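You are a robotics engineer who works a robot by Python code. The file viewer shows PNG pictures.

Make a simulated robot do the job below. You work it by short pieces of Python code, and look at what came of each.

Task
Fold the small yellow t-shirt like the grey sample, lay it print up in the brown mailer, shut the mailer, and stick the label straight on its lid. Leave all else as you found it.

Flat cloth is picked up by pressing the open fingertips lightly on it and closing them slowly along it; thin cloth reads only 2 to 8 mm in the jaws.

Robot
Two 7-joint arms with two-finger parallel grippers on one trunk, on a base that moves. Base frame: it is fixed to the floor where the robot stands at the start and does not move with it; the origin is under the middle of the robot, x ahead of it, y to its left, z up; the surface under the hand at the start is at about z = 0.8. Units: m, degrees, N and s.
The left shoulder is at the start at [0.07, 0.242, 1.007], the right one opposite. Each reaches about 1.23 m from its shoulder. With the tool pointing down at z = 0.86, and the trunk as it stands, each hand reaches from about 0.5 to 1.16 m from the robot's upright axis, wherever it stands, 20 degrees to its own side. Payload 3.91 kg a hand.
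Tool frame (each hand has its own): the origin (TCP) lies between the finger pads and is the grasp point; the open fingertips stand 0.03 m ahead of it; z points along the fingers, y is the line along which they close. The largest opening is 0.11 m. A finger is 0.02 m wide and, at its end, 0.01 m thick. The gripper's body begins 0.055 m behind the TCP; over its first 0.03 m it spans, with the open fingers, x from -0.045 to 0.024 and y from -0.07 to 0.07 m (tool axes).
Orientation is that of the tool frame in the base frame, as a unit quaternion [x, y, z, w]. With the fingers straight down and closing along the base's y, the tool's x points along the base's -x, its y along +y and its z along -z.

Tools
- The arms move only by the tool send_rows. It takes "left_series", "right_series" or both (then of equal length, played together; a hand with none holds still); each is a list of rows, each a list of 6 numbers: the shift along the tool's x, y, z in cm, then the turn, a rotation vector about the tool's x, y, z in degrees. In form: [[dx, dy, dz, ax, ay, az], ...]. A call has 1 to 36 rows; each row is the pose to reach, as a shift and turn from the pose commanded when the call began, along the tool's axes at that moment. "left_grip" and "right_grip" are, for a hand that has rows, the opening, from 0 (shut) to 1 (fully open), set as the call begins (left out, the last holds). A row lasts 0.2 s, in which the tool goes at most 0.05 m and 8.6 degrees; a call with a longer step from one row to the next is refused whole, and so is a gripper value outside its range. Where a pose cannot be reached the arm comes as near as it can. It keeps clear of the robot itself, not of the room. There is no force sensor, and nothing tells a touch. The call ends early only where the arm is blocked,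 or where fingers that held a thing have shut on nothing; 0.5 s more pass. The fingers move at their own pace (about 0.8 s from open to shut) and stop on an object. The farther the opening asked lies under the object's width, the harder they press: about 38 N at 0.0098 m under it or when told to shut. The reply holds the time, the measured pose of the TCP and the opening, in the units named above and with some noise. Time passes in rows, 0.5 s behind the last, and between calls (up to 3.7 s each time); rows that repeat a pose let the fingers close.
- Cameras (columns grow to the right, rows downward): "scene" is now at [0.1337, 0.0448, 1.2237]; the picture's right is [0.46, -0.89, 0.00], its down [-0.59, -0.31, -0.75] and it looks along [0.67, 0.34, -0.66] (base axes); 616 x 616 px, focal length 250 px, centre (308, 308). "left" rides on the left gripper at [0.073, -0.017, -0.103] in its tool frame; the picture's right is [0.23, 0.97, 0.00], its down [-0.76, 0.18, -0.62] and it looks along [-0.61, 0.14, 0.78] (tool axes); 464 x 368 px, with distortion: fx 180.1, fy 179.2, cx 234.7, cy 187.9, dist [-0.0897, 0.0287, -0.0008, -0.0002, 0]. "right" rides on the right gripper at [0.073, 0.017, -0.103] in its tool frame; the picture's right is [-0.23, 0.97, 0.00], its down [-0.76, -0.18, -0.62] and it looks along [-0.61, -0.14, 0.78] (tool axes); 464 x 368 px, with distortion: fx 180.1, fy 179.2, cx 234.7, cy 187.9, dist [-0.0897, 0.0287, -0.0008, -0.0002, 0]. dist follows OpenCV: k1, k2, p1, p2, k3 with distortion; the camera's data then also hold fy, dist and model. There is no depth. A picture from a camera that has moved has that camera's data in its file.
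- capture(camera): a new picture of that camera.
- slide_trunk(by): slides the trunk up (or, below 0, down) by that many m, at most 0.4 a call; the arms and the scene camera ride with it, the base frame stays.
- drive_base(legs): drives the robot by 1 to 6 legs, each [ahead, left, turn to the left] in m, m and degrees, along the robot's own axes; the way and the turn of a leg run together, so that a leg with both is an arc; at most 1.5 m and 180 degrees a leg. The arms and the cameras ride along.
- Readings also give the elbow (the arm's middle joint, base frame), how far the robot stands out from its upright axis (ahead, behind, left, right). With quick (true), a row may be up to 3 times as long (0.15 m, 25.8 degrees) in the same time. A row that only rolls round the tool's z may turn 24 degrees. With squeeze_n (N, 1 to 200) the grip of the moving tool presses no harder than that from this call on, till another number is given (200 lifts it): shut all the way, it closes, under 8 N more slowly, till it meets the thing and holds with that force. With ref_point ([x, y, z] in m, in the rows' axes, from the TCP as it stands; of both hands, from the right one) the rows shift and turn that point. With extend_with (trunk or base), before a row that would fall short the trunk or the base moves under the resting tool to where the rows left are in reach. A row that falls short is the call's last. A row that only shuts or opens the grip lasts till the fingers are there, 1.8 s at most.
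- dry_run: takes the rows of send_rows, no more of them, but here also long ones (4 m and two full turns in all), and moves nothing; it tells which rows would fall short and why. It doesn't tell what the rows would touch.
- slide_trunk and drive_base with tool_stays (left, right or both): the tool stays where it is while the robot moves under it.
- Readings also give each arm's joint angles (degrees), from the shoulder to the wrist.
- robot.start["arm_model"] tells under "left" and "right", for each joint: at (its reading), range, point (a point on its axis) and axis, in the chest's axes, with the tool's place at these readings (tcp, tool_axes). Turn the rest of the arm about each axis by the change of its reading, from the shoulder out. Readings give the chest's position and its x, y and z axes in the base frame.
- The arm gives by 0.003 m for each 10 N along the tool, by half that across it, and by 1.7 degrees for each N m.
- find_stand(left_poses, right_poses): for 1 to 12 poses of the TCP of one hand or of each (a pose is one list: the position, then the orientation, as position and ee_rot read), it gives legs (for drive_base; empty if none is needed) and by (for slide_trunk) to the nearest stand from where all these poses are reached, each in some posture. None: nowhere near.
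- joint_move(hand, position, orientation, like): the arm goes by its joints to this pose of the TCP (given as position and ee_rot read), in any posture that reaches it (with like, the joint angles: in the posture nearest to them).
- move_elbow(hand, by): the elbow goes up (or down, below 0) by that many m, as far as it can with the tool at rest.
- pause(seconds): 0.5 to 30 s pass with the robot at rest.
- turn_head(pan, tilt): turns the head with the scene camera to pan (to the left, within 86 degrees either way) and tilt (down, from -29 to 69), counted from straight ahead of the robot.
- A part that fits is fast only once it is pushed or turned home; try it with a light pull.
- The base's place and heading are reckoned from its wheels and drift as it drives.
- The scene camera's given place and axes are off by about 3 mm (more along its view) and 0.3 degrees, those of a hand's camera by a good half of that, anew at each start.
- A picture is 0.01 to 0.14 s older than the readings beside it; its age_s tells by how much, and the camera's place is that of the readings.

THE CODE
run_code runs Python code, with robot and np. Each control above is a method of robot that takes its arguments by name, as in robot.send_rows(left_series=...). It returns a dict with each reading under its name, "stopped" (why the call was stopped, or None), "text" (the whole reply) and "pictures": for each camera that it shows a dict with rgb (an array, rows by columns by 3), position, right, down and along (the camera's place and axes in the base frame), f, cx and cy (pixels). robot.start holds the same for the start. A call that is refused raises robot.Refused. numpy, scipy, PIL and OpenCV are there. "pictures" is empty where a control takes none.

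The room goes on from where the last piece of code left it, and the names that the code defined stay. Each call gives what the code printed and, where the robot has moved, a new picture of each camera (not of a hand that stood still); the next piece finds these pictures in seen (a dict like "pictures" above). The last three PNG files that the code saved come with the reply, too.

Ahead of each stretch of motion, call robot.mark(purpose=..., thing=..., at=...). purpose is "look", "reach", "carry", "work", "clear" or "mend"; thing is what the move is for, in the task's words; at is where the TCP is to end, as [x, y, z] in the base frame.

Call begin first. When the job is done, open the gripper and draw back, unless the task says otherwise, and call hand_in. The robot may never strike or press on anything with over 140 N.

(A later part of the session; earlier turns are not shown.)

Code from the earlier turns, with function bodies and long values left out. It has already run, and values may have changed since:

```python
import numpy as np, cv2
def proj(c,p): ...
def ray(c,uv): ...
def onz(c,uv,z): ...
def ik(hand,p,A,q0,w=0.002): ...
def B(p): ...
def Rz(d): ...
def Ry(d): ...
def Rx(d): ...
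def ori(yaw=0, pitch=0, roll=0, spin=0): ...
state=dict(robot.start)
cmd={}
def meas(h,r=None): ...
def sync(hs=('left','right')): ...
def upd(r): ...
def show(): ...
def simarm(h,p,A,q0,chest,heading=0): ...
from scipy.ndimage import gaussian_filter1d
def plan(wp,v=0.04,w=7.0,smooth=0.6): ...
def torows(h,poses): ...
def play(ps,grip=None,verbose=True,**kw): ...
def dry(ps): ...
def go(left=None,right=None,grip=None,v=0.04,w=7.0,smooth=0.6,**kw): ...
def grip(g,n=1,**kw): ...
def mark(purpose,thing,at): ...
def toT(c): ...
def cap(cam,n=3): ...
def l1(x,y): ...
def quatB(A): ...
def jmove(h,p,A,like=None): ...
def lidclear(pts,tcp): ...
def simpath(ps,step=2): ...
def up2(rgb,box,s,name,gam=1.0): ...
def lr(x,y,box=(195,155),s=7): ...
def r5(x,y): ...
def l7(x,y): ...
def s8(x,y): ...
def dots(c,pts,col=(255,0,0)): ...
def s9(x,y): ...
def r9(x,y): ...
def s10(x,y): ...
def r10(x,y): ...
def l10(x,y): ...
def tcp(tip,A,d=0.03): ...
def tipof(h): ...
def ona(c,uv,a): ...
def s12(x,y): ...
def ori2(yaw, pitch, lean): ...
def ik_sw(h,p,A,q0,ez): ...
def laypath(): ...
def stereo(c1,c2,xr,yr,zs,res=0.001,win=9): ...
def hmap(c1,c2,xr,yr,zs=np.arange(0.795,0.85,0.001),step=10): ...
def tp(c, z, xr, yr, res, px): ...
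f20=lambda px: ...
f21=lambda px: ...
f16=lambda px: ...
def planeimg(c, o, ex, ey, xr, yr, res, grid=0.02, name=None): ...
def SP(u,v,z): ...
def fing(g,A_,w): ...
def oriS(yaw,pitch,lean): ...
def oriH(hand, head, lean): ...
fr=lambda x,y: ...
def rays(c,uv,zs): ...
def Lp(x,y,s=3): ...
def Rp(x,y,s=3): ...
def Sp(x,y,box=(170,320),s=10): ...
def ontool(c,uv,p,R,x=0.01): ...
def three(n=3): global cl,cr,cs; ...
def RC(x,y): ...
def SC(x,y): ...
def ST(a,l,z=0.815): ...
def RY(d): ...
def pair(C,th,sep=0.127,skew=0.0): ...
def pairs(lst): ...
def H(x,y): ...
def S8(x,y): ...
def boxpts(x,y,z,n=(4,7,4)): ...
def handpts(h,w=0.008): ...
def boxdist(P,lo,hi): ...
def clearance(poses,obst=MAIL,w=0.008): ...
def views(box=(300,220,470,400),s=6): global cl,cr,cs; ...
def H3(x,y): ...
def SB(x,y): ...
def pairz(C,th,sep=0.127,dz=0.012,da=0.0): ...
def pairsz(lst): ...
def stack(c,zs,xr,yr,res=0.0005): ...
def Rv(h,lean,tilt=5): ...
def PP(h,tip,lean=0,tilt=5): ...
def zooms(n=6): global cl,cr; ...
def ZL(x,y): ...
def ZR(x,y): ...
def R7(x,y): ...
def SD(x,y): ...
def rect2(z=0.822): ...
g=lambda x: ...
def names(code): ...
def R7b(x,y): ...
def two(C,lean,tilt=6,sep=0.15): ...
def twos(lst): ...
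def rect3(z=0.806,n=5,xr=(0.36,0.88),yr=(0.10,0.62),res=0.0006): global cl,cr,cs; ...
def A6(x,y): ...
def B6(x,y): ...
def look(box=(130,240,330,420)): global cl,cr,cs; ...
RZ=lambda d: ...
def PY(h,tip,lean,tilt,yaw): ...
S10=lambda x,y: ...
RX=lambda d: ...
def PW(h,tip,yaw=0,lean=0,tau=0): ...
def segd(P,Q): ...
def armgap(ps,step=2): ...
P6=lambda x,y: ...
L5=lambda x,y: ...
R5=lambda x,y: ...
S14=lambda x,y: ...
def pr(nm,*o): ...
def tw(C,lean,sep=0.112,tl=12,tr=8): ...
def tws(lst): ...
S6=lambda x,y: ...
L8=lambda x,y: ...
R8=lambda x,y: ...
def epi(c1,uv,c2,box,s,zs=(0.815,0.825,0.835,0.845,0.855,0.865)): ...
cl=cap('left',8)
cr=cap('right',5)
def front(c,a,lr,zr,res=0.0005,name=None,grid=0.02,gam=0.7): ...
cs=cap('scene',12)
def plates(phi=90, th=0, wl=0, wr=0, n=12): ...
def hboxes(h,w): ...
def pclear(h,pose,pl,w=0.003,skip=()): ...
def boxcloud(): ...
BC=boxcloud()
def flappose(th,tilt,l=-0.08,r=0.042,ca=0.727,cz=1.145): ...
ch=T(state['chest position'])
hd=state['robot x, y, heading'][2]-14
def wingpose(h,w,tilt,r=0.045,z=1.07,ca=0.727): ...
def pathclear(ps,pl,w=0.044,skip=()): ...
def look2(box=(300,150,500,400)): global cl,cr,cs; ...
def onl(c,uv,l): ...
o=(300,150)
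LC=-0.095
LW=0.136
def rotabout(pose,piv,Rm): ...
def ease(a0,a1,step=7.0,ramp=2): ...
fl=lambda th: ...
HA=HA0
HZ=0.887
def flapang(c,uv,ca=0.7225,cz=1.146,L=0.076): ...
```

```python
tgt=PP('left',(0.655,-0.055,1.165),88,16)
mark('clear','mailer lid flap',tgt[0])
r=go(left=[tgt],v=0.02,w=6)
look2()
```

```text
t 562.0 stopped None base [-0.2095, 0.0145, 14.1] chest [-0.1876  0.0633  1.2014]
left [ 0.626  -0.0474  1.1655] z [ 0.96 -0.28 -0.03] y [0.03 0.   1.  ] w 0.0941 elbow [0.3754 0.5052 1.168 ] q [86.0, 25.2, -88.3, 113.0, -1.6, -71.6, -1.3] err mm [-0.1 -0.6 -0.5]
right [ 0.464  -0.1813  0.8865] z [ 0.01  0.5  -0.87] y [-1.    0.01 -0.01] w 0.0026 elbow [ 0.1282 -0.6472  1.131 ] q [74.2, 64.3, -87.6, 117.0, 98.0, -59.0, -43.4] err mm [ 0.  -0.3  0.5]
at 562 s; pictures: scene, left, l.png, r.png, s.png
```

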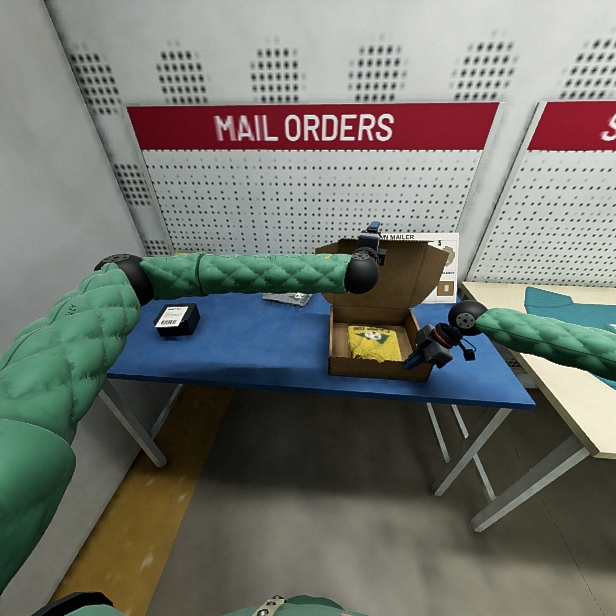

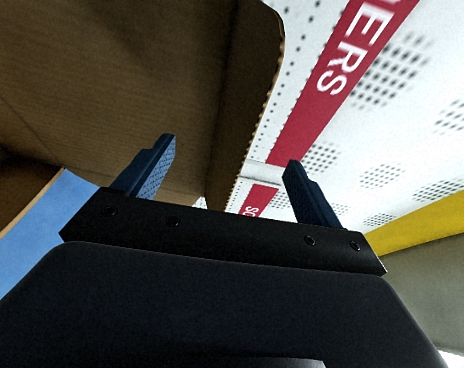

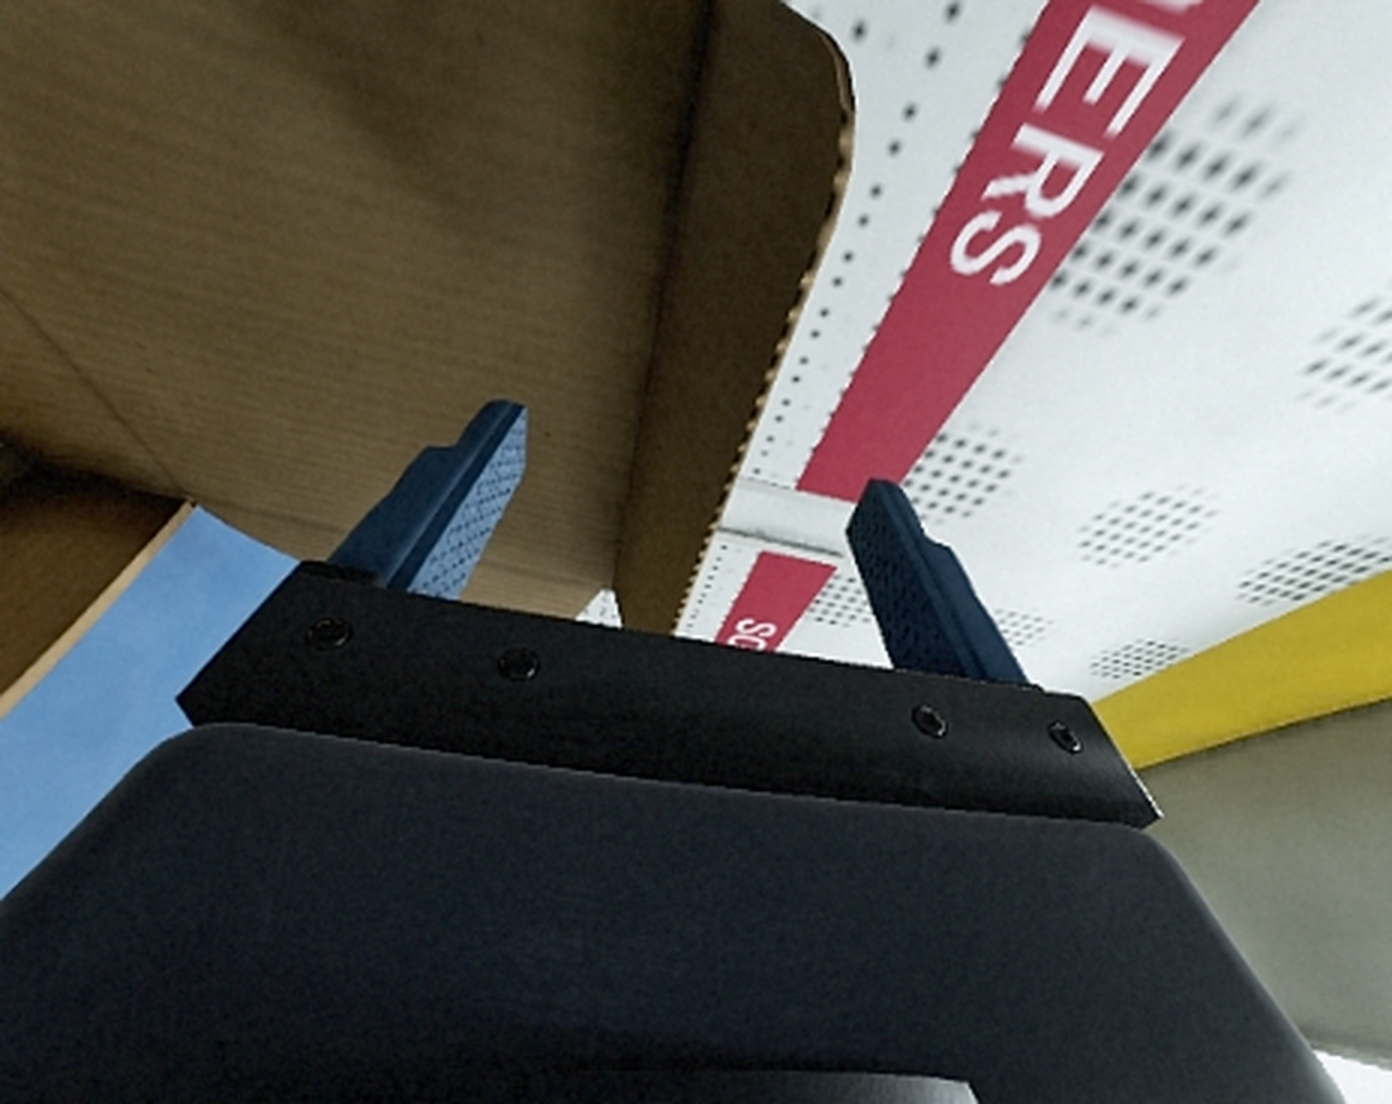

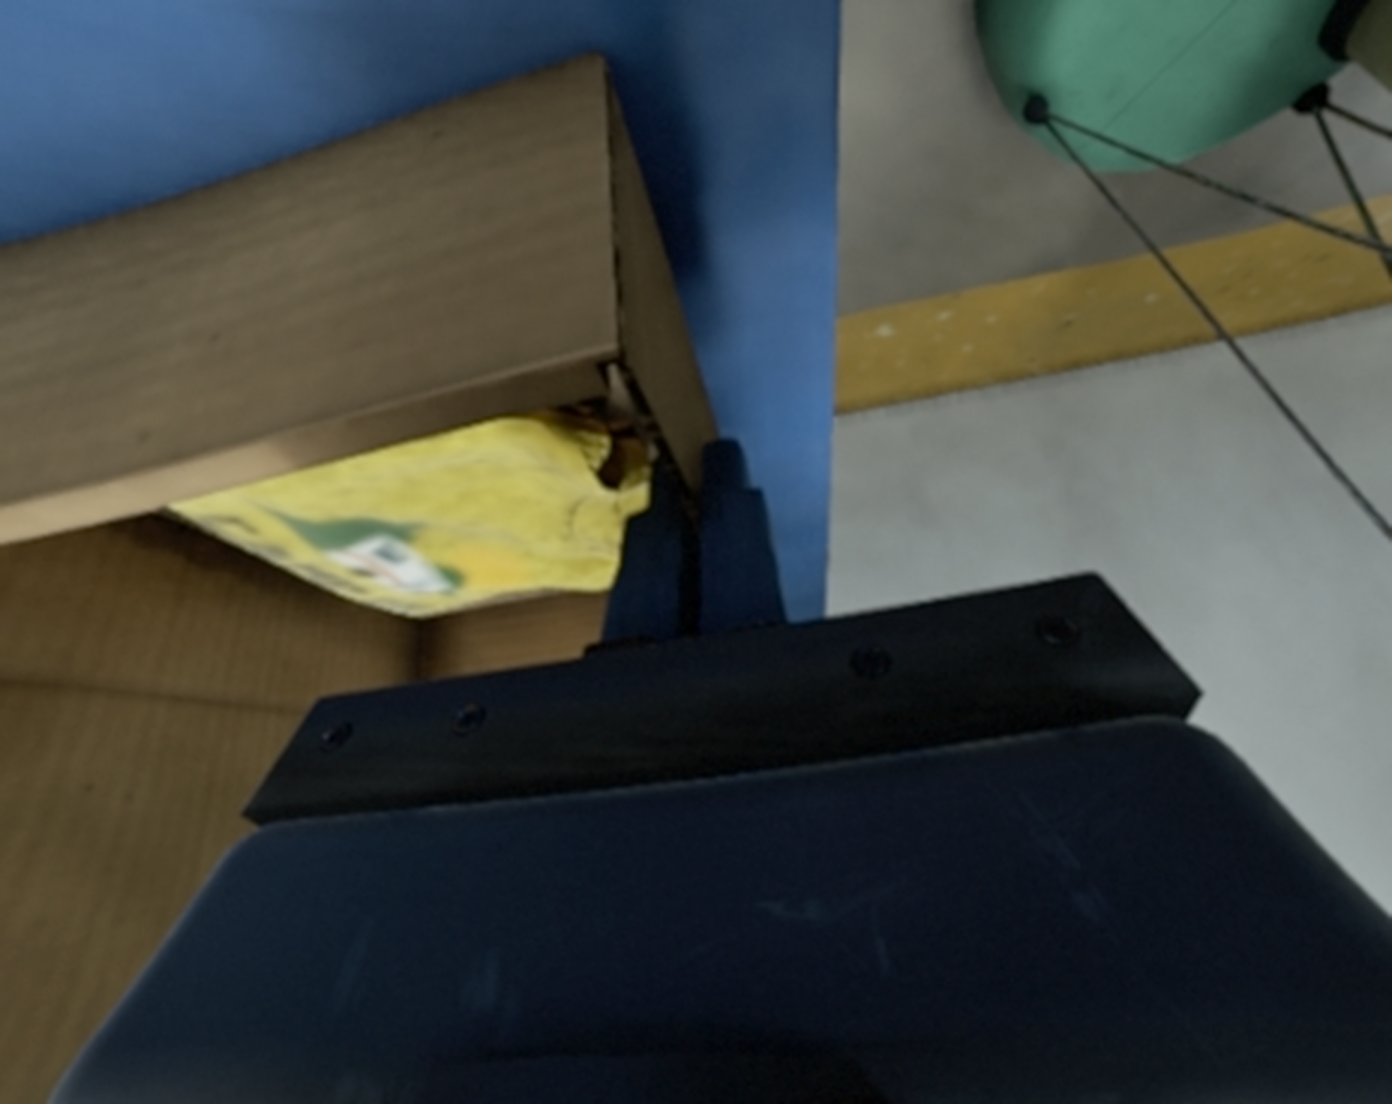

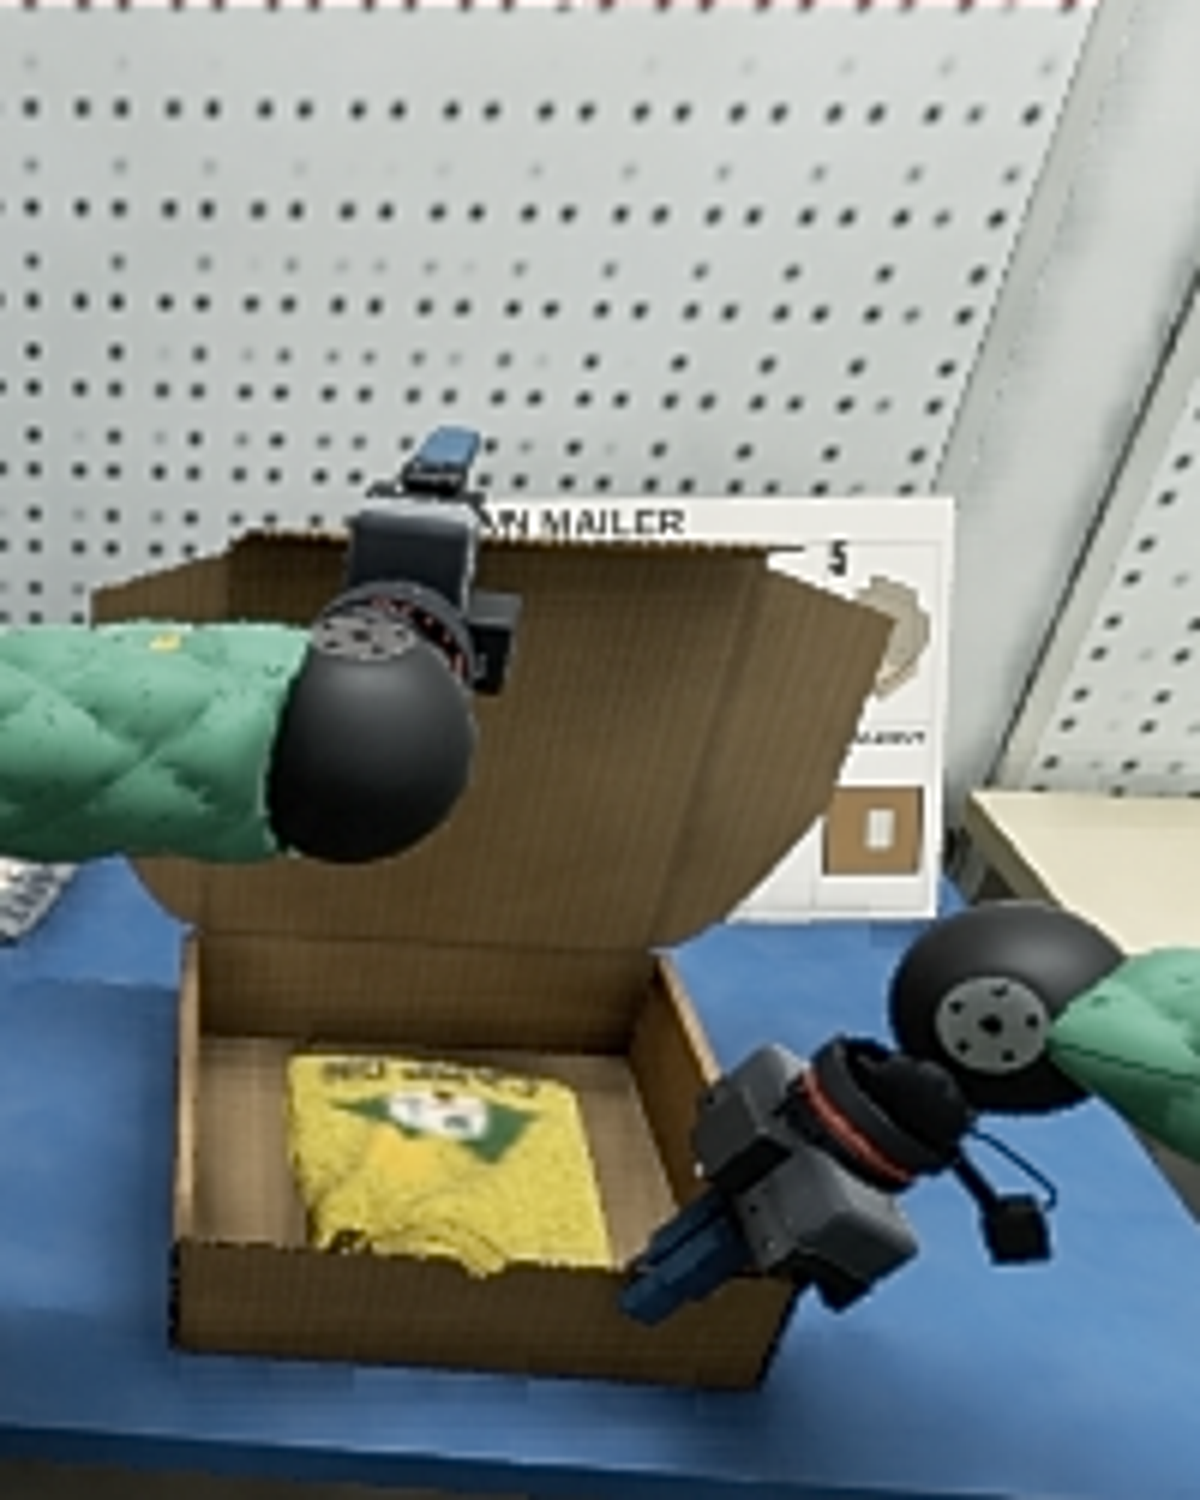

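```python
for uv in ((838,200),(745,450),(680,620)): print(flapang(cl,H3(*uv)))
print('scene',flapang(cs,Sp(680,546,o,6),0.7275))
HG=np.array([HA,0,HZ])
def wp_(h,w,tilt,s,r,phi=90,dt=0):
    sg=1 if h=='left' else -1; cl_=LC+sg*LW
    tip=np.array([HA-r*np.sin(np.radians(w)),cl_+sg*r*np.cos(np.radians(w)),HZ+s]); P=PY(h,tip,0,tilt+dt,sg*w)
    return rotabout(P,HG,RY(-(90-phi)))
for tilt,s,r_ in ((30,0.203,0.055),(35,0.200,0.054),(40,0.198,0.052),(45,0.195,0.05)):
    print('tilt',tilt)
    for w_,phi in ((0,90),(45,90),(70,90),(94,90),(94,45),(94,32),(94,25)):
        h='left'; P=wp_(h,w_,tilt,s,r_,phi); pl=plates(phi,69,w_,w_); pl['box']=BC
        c_=pclear(h,P,pl,skip=(('wl','f'),('wl','g')))
        cam=P[0]+P[1]@np.array([0.098,0,-0.13]); wr=P[0]-0.19*P[1][:,2]
        print('  ',w_,phi,c_['flap'],c_['box'],'cam',np.round(cam,3),'wrist',np.round(wr,3))
```

```text
[(70.0, 0.019), (-48.0, -0.019)]
[(69.6, -0.041), (-47.0, -0.152)]
[(69.4, -0.134), (-46.7, -0.354)]
scene [(68.9, -0.163), (-108.7, -0.211)]
tilt 30
   0 90 (0.066, 'body') (0.204, 'f+') cam [0.724 0.261 1.18 ] wrist [0.724 0.206 1.281]
   45 90 (0.024, 'body') (0.199, 'f-') cam [0.568 0.196 1.18 ] wrist [0.607 0.158 1.281]
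   70 90 (0.011, 'body') (0.198, 'f+') cam [0.517 0.116 1.18 ] wrist [0.568 0.097 1.281]
   94 90 (0.002, 'body') (0.198, 'f+') cam [0.504 0.026 1.18 ] wrist [0.559 0.029 1.281]
   94 45 (0.002, 'body') (0.074, 'cam') cam [0.362 0.026 0.939] wrist [0.329 0.029 1.049]
   94 32 (0.002, 'body') (0.046, 'body') cam [0.359 0.026 0.856] wrist [0.303 0.029 0.956]
   94 25 (0.002, 'body') (0.018, 'g+') cam [0.366 0.026 0.812] wrist [0.297 0.029 0.904]
tilt 35
   0 90 (0.071, 'g+') (0.2, 'f+') cam [0.724 0.267 1.162] wrist [0.724 0.221 1.267]
   45 90 (0.029, 'body') (0.195, 'f-') cam [0.564 0.201 1.162] wrist [0.596 0.168 1.267]
   70 90 (0.011, 'body') (0.194, 'f+') cam [0.511 0.118 1.162] wrist [0.554 0.103 1.267]
   94 90 (0.001, 'body') (0.194, 'f+') cam [0.498 0.025 1.162] wrist [0.544 0.028 1.267]
   94 45 (0.001, 'body') (0.059, 'cam') cam [0.37  0.025 0.922] wrist [0.328 0.028 1.029]
   94 32 (0.001, 'body') (0.037, 'body') cam [0.371 0.025 0.841] wrist [0.306 0.028 0.936]
   94 25 (0.001, 'body') (0.012, 'g+') cam [0.379 0.025 0.799] wrist [0.303 0.028 0.885]
tilt 40
   0 90 (0.073, 'f-') (0.197, 'f-') cam [0.724 0.271 1.145] wrist [0.724 0.234 1.254]
   45 90 (0.034, 'body') (0.193, 'f-') cam [0.561 0.204 1.145] wrist [0.587 0.178 1.254]
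   70 90 (0.014, 'body') (0.192, 'f-') cam [0.507 0.12  1.145] wrist [0.542 0.107 1.254]
   94 90 (0.001, 'body') (0.192, 'f-') cam [0.494 0.025 1.145] wrist [0.531 0.028 1.254]
   94 45 (0.001, 'body') (0.046, 'cam') cam [0.379 0.025 0.907] wrist [0.328 0.028 1.01 ]
   94 32 (0.001, 'body') (0.028, 'body') cam [0.384 0.025 0.829] wrist [0.31  0.028 0.918]
   94 25 (0.001, 'body') (0.007, 'g+') cam [0.393 0.025 0.788] wrist [0.31  0.028 0.867]
tilt 45
   0 90 (0.074, 'f-') (0.193, 'f-') cam [0.724 0.273 1.126] wrist [0.724 0.247 1.238]
   45 90 (0.039, 'body') (0.189, 'f-') cam [0.559 0.205 1.126] wrist [0.578 0.186 1.238]
   70 90 (0.019, 'body') (0.188, 'f-') cam [0.505 0.12  1.126] wrist [0.53  0.111 1.238]
   94 90 (0.002, 'body') (0.188, 'f+') cam [0.492 0.025 1.126] wrist [0.518 0.027 1.238]
   94 45 (0.002, 'body') (0.031, 'cam') cam [0.391 0.025 0.892] wrist [0.331 0.027 0.99 ]
   94 32 (0.002, 'body') (0.019, 'body') cam [0.398 0.025 0.817] wrist [0.318 0.027 0.899]
   94 25 (0.002, 'body') (0.001, 'g+') cam [0.409 0.025 0.778] wrist [0.319 0.027 0.849]
at 562 s; pictures: none, as the robot has not moved
```

```python
S0,R0w,TI=0.207,0.057,30
for h in ('left','right'):
    q=state[h+'_joint angles']
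    P0=wp_(h,0,TI,S0,R0w); 
    for P in plan({h:[P0]})[h]: q,e,pts=simarm(h,P[0],P[1],q,ch,hd)
    for w_,phi in ((0,90),(25,90),(50,88),(75,84),(100,76),(100,60),(100,45),(100,35),(98,25)):
        P=wp_(h,w_,TI,S0,R0w,phi); q,e,pts=simarm(h,P[0],P[1],q,ch,hd)
        print(h,w_,phi,np.round(q),round(e,3),'elb',np.round(pts[3],2),'wr',np.round(pts[5],2))
pre=lambda h,d: (wp_(h,0,TI,S0,R0w)[0]-d*wp_(h,0,TI,S0,R0w)[1][:,2],wp_(h,0,TI,S0,R0w)[1])
wp={'left':[PP('left',(0.635,-0.04,1.167),84,16),PP('left',(0.615,0.02,1.17),68,20),PP('left',(0.63,0.11,1.17),36,26),PP('left',(0.685,0.135,1.155),10,30),pre('left',0.052)],
    'right':[cmd['right'],PP('right',(0.464,-0.20,0.92),0,30),PP('right',(0.56,-0.29,1.06),0,30),PP('right',(0.675,-0.325,1.145),0,30),pre('right',0.052)]}
ps=plan(wp,v=[0.015,0.035,0.042,0.042,0.03],w=7)
pl=plates(90,69); pl['box']=BC
pathclear({h:ps[h][3:] for h in ps},pl,0.035); armgap(ps); r=dry(ps)
print([np.round(p[0],3) for p in ps['right'][:6]])
```

```text
left 0 90 [ 86.  30. -74.  78. 104. -80. -43.] 0.0 elb [0.36 0.54 1.18] wr [0.72 0.21 1.28]
left 25 90 [ 86.  34. -76.  90.  92. -72. -10.] 0.0 elb [0.34 0.57 1.18] wr [0.65 0.19 1.28]
left 50 88 [ 86.  34. -77. 100.  75. -73.  26.] 0.0 elb [0.34 0.58 1.19] wr [0.58 0.15 1.28]
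left 75 84 [ 86.  31. -79. 106.  58. -82.  59.] 0.0 elb [0.36 0.55 1.18] wr [0.52 0.08 1.27]
left 100 76 [ 84.  25. -80. 110.  44. -97.  88.] 0.0 elb [0.38 0.5  1.16] wr [0.47 0.01 1.23]
left 100 60 [ 81.  27. -87. 120.  23. -99.  98.] 0.0 elb [0.37 0.51 1.13] wr [0.38 0.01 1.15]
left 100 45 [  78.   26.  -97.  124.    1. -102.  105.] 0.0 elb [0.37 0.51 1.1 ] wr [0.33 0.01 1.05]
left 100 35 [  76.   25. -104.  123.  -13. -105.  110.] 0.0 elb [0.36 0.5  1.08] wr [0.3  0.01 0.98]
left 98 25 [  75.   24. -112.  120.  -27. -107.  113.] 0.0 elb [0.36 0.49 1.06] wr [0.29 0.02 0.91]
right 0 90 [ 89.  49. -80.  74. 114. -87. -64.] 0.0 elb [ 0.26 -0.57  1.2 ] wr [ 0.72 -0.4   1.28]
right 25 90 [ 90.  56. -81.  87. 106. -74. -35.] 0.0 elb [ 0.21 -0.61  1.21] wr [ 0.65 -0.38  1.28]
right 50 88 [ 90.  60. -83. 100.  90. -67.   0.] 0.0 elb [ 0.18 -0.63  1.21] wr [ 0.58 -0.34  1.28]
right 75 84 [ 89.  60. -83. 110.  70. -69.  38.] 0.0 elb [ 0.18 -0.63  1.2 ] wr [ 0.52 -0.27  1.27]
right 100 76 [ 86.  58. -82. 119.  50. -80.  74.] 0.0 elb [ 0.2  -0.62  1.18] wr [ 0.47 -0.2   1.23]
right 100 60 [ 78.  63. -84. 130.  25. -75.  86.] 0.0 elb [ 0.15 -0.65  1.15] wr [ 0.38 -0.2   1.15]
right 100 45 [ 69.  65. -88. 134.  -3. -74.  99.] 0.0 elb [ 0.12 -0.66  1.11] wr [ 0.33 -0.2   1.05]
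right 100 35 [ 63.  65. -91. 133. -23. -76. 107.] 0.0 elb [ 0.11 -0.65  1.08] wr [ 0.3  -0.2   0.98]
right 98 25 [ 58.  63. -94. 129. -41. -77. 114.] 0.0 elb [ 0.11 -0.65  1.05] wr [ 0.29 -0.21  0.91]
left {'lid': (0.076, 'f+'), 'flap': (0.023, 'f+'), 'wl': (0.032, 'f+'), 'wr': (0.243, 'f-'), 'box': (0.234, 'body')}
right {'lid': (0.076, 'f+'), 'flap': (0.075, 'body'), 'wl': (0.298, 'body'), 'wr': (0.03, 'f-'), 'box': (0.017, 'f+')}
gap [0.291, 0.313, 0.352, 0.382, 0.426, 0.457, 0.481, 0.472, 0.468]
{'left': array([ 88.,  31., -74.,  77., 106., -83., -43.]), 'right': array([ 92.,  49., -79.,  71., 115., -91., -65.])}
dry: 16 rows; every row is in reach
[array([ 0.464, -0.181,  0.886]), array([ 0.464, -0.182,  0.887]), array([ 0.464, -0.188,  0.899]), array([ 0.464, -0.201,  0.922]), array([ 0.469, -0.217,  0.948]), array([ 0.486, -0.235,  0.977])]
at 562 s; pictures: scene
```

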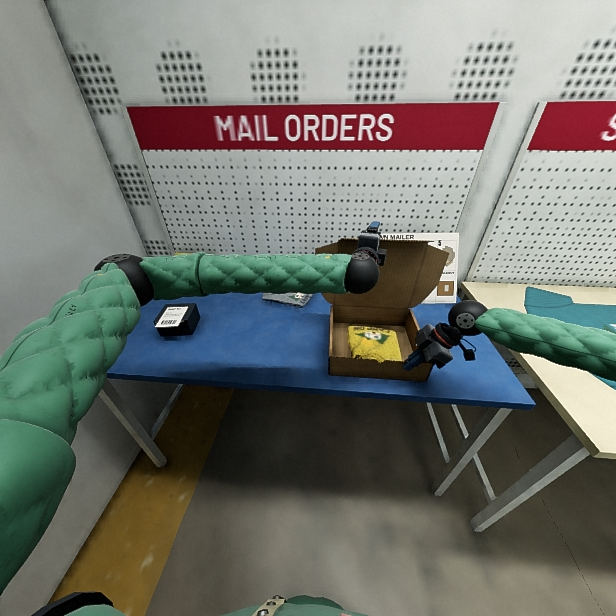

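```python
mark('reach','mailer lid wings',wp_('left',0,TI,S0,R0w)[0])
r=play(ps,grip={'left':0.3,'right':0.3})
look2()
```

```text
t 566.3 stopped None base [-0.2095, 0.0146, 14.1] chest [-0.1851  0.0643  1.2046]
left [0.7249 0.1369 1.1639] z [-0.   -0.5  -0.87] y [ 1. -0. -0.] w 0.034 elbow [0.3504 0.5619 1.224 ] q [91.2, 31.8, -77.0, 78.5, 108.3, -80.9, -42.9] err mm [ 1.4 -2.1 -1.1]
right [ 0.7236 -0.3302  1.1646] z [ 0.    0.5  -0.87] y [-1.  0. -0.] w 0.0327 elbow [ 0.2434 -0.5698  1.224 ] q [91.5, 50.3, -77.0, 72.5, 113.9, -90.8, -64.6] err mm [ 0.1 -1.2 -0.4]
at 566 s; pictures: scene, right, left, l.png, r.png, s.png
```

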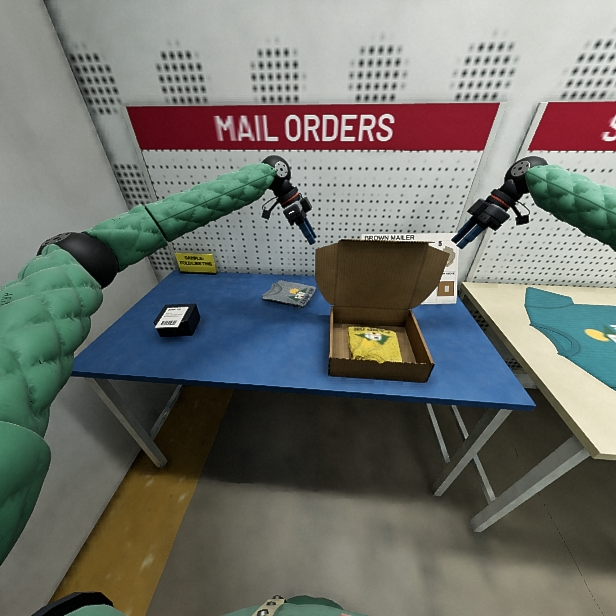

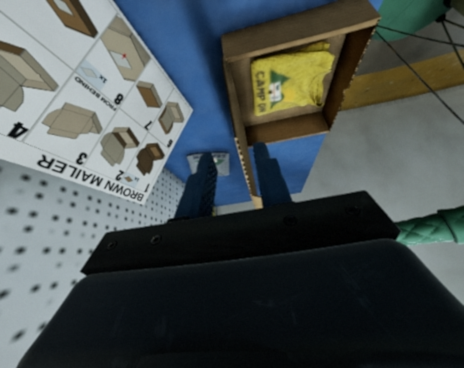

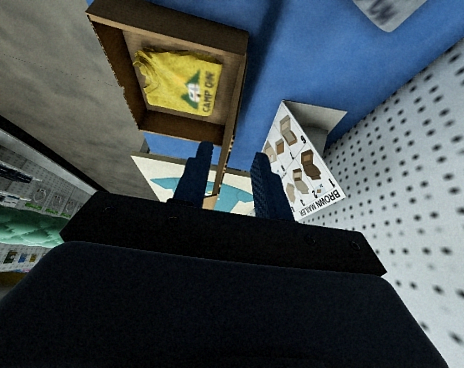

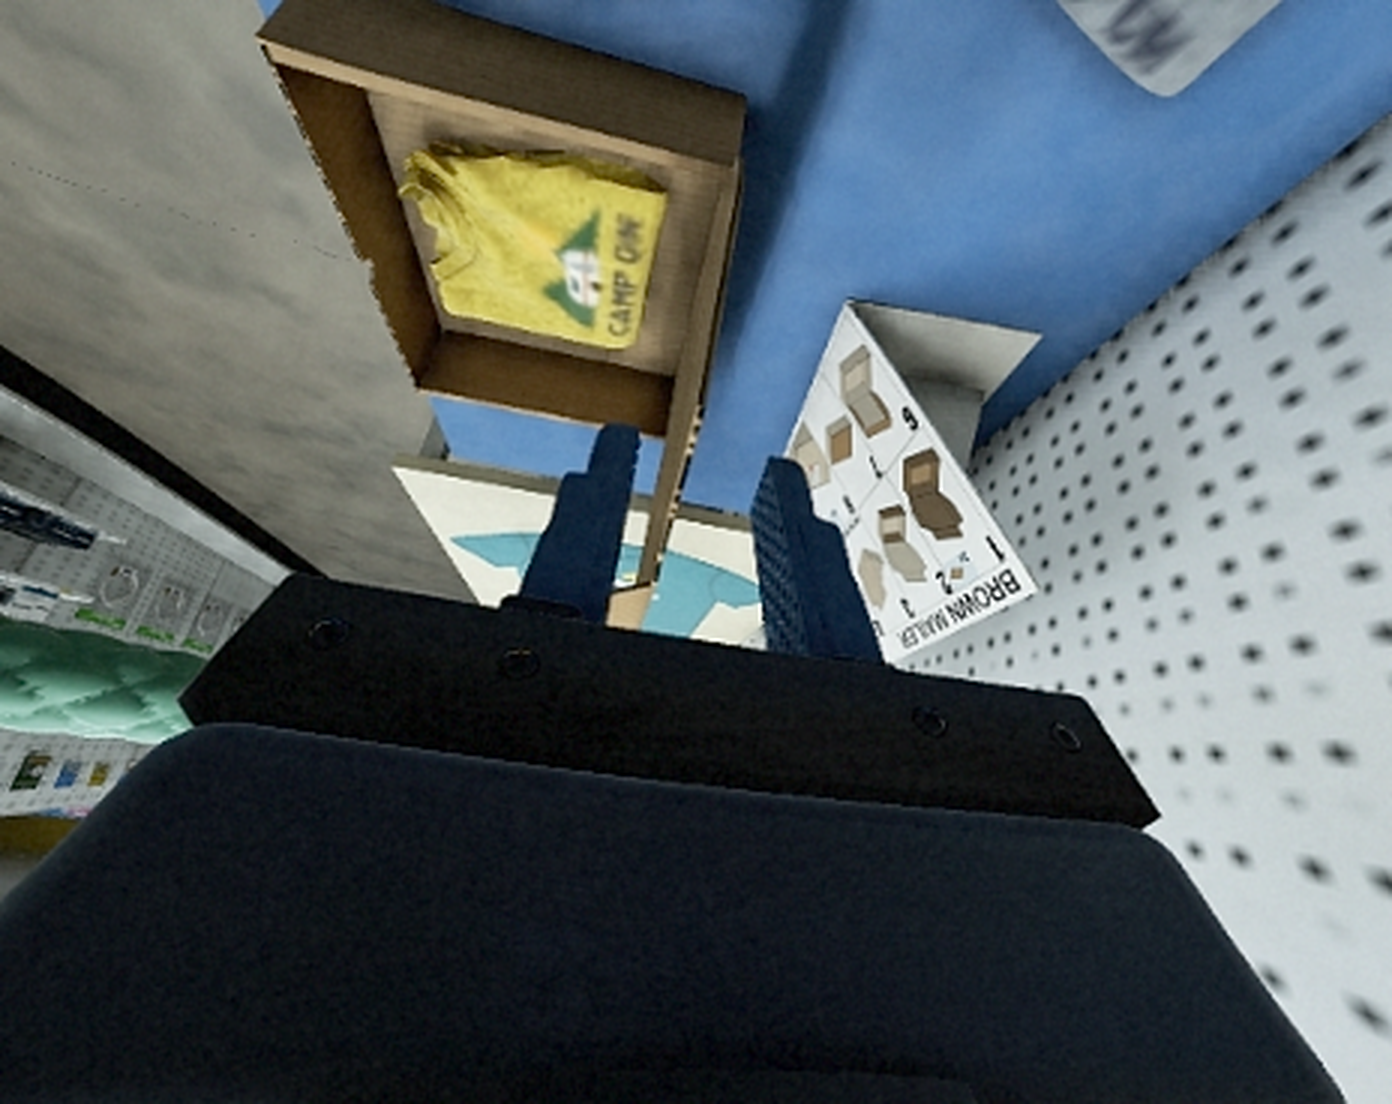

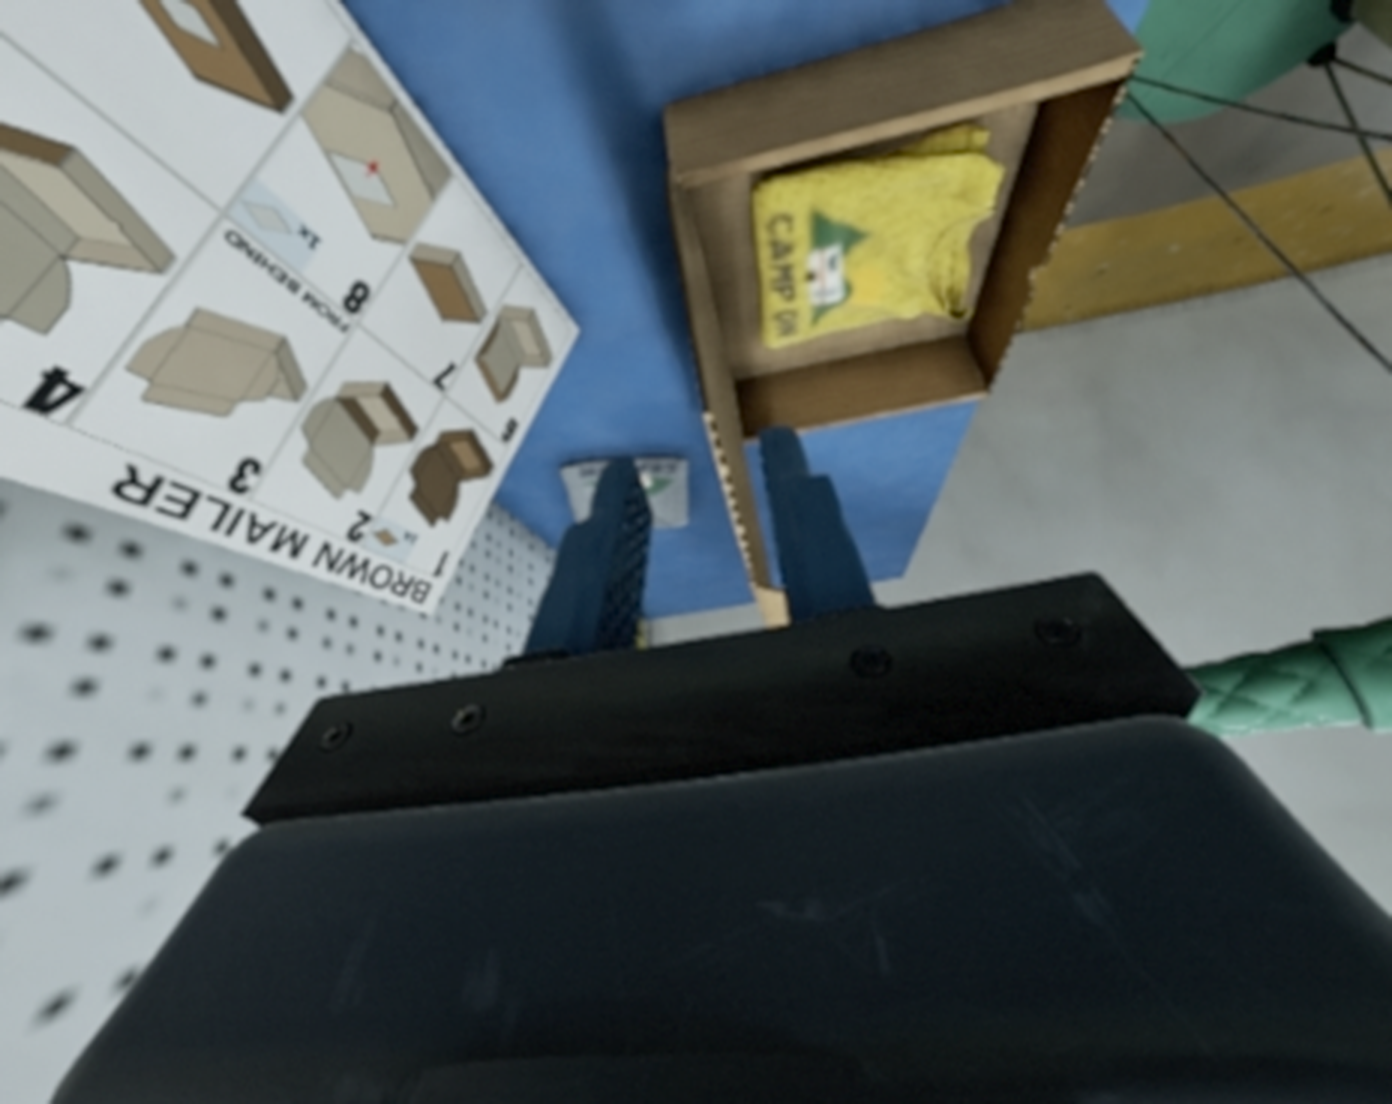

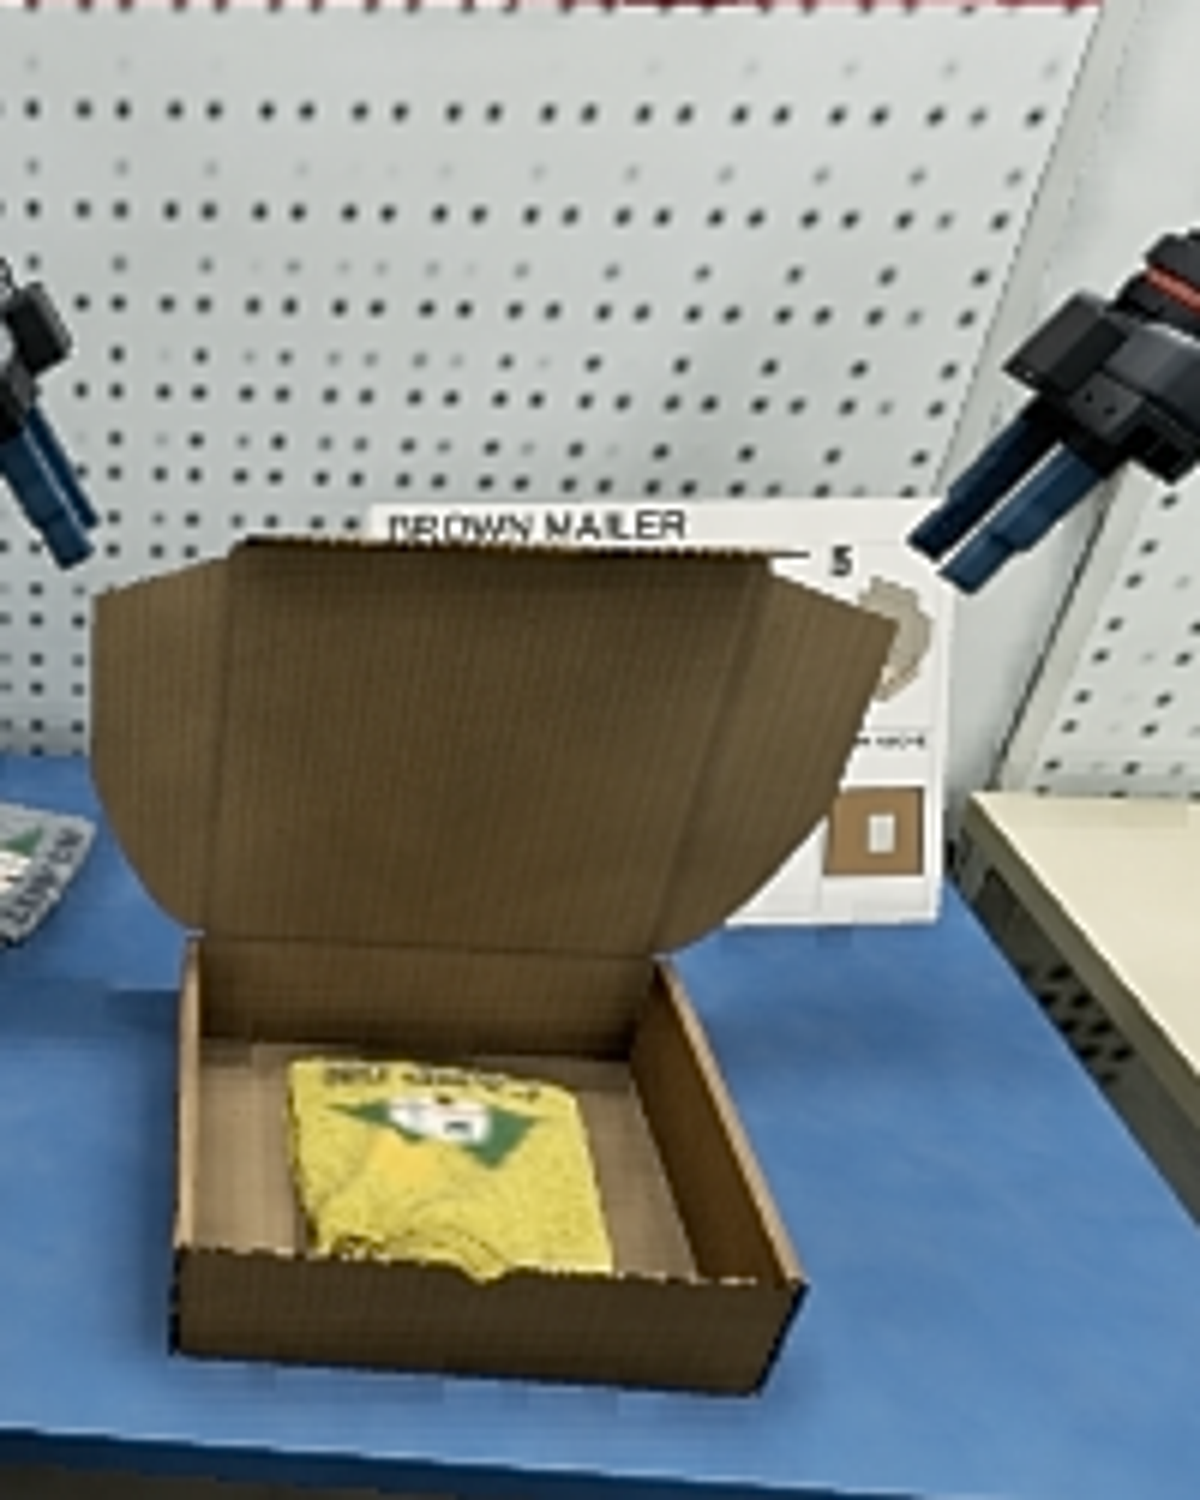

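```python
pr('L wing corner',(cs,Sp(93,596,o,6)),(cl,H3(702,405)))
pr('R wing corner',(cs,Sp(897,623,o,6)),(cr,H3(708,412)))
print('L',np.round(onz(cl,H3(702,405),1.113),4),'R',np.round(onz(cr,H3(708,412),1.113),4))
pr('front top L',(cl,H3(256,37)),(cr,H3(988,393)))
pr('front top R',(cl,H3(416,388)),(cr,H3(1141,53)))
print('FL',np.round(onz(cl,H3(256,37),0.886),4),'FR',np.round(onz(cr,H3(1141,53),0.886),4))
print('BL',np.round(onz(cl,H3(740,158),0.886),4),'BR',np.round(onz(cr,H3(672,180),0.886),4))
print('lid top L',np.round(onz(cl,H3(655,583),1.146),4),'R',np.round(onz(cr,H3(755,588),1.146),4))
cs=cap('scene',12)
im=front(cs,0.729,(-0.34,0.15),(0.86,1.17),0.0004,'f.png')
ls=np.arange(0.15,-0.34,-0.0004); zs=np.arange(1.17,0.86,-0.0004)
Z,L=np.meshgrid(np.arange(1.02,1.10,0.001),ls,indexing='ij'); P=np.stack([np.full(Z.size,0.729),L.ravel(),Z.ravel()],1)
uv=proj(cs,P).astype(np.float32).reshape(Z.shape+(2,)); pf=cv2.remap(cs['rgb'].astype(np.float32),uv[...,0],uv[...,1],cv2.INTER_CUBIC).mean(0)
gr=pf.mean(1)
for lo,hi in ((0.025,0.06),(-0.25,-0.215)):
    k=(ls>lo)&(ls<hi); x=ls[k]; y=gr[k]; y=y-np.polyval(np.polyfit(x,y,1),x); print('crease',round(x[np.argmin(gaussian_filter1d(y,3))],4))
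for lo,hi in ((0.10,0.13),(-0.32,-0.29)):
    k=(ls>lo)&(ls<hi); x=ls[k]; y=np.abs(np.gradient(gr[k])); print('edge',round(x[np.argmax(y)],4))
```

```text
L wing corner [0.721 0.118 1.114] [0.0022 0.0022]
R wing corner [ 0.722 -0.304  1.112] [0.0027 0.0027]
L [0.7201 0.1201 1.113 ] R [ 0.7205 -0.3094  1.113 ]
front top L [0.464 0.057 0.881] [0.0029 0.0029]
front top R [ 0.459 -0.238  0.879] [0.0019 0.0019]
FL [0.4634 0.0584 0.886 ] FR [ 0.4669 -0.2428  0.886 ]
BL [0.7267 0.0634 0.886 ] BR [ 0.73   -0.2433  0.886 ]
lid top L [0.7185 0.0474 1.146 ] R [ 0.72   -0.2318  1.146 ]
crease 0.0428
crease -0.2304
edge 0.1176
edge -0.3052
at 566 s; pictures: f.png
```

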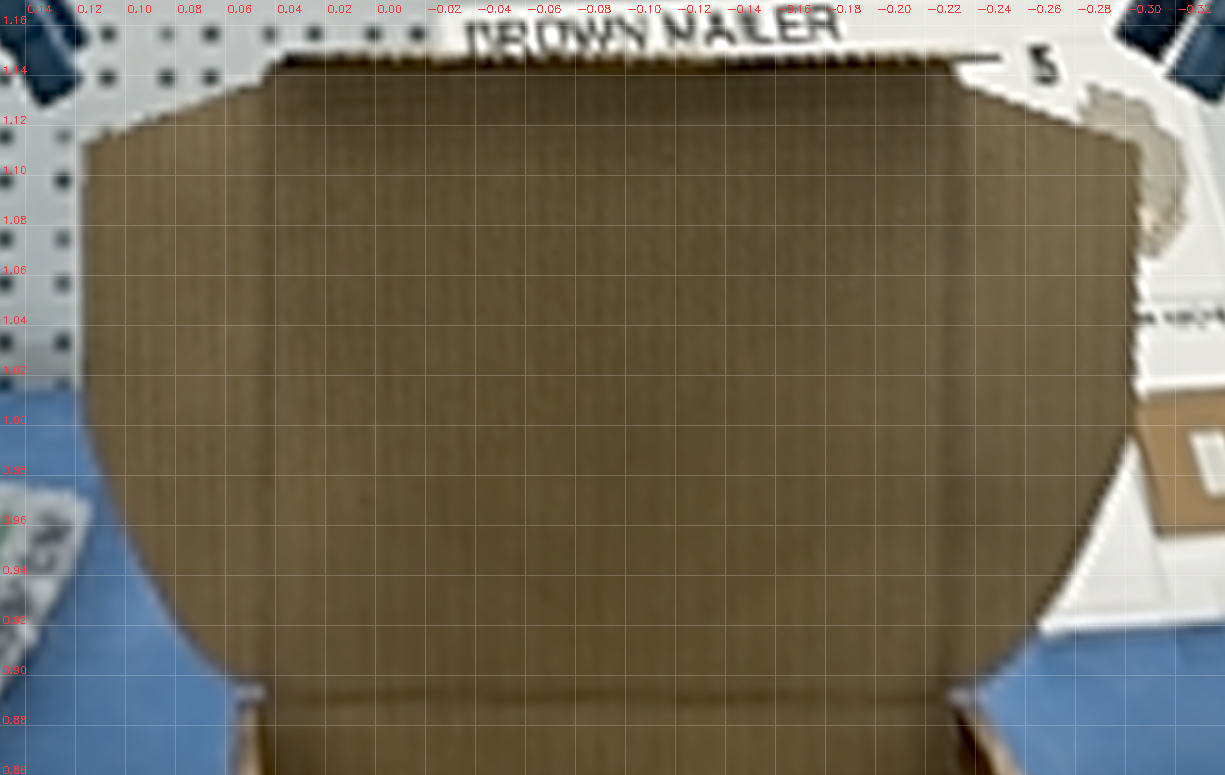

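```python
HA,HZ=0.7257,0.887; LC=-0.0937; LW=0.1368; HG=np.array([HA,0,HZ]); PH0=88.6
G={h:wp_(h,0,TI,S0,R0w,PH0) for h in ('left','right')}
mid={h:(G[h][0]-0.032*G[h][1][:,2],G[h][1]) for h in G}
r=go(left=[mid['left'],G['left']],right=[mid['right'],G['right']],grip={'left':0.18,'right':0.18},v=0.022,verbose=False)
r=play({h:[cmd[h]] for h in G},grip={'left':0.0,'right':0.0},squeeze_n=30)
look2()
```

```text
t 569.8 stopped None base [-0.2095, 0.0146, 14.1] chest [-0.1853  0.0644  1.2026]
left [0.72   0.115  1.1198] z [ 0.03 -0.5  -0.87] y [ 1.   -0.    0.03] w 0.002 elbow [0.3518 0.5595 1.205 ] q [89.3, 31.4, -78.8, 80.9, 105.6, -76.5, -42.0] err mm [ 0.  -0.1 -0.1]
right [ 0.72   -0.3032  1.12  ] z [ 0.02  0.5  -0.87] y [-1.    0.   -0.02] w 0.002 elbow [ 0.2407 -0.5722  1.208 ] q [89.7, 50.7, -79.1, 76.3, 113.2, -85.3, -63.8] err mm [ 0.  -0.7  0.1]
at 570 s; pictures: scene, right, left, l.png, r.png, s.png
```

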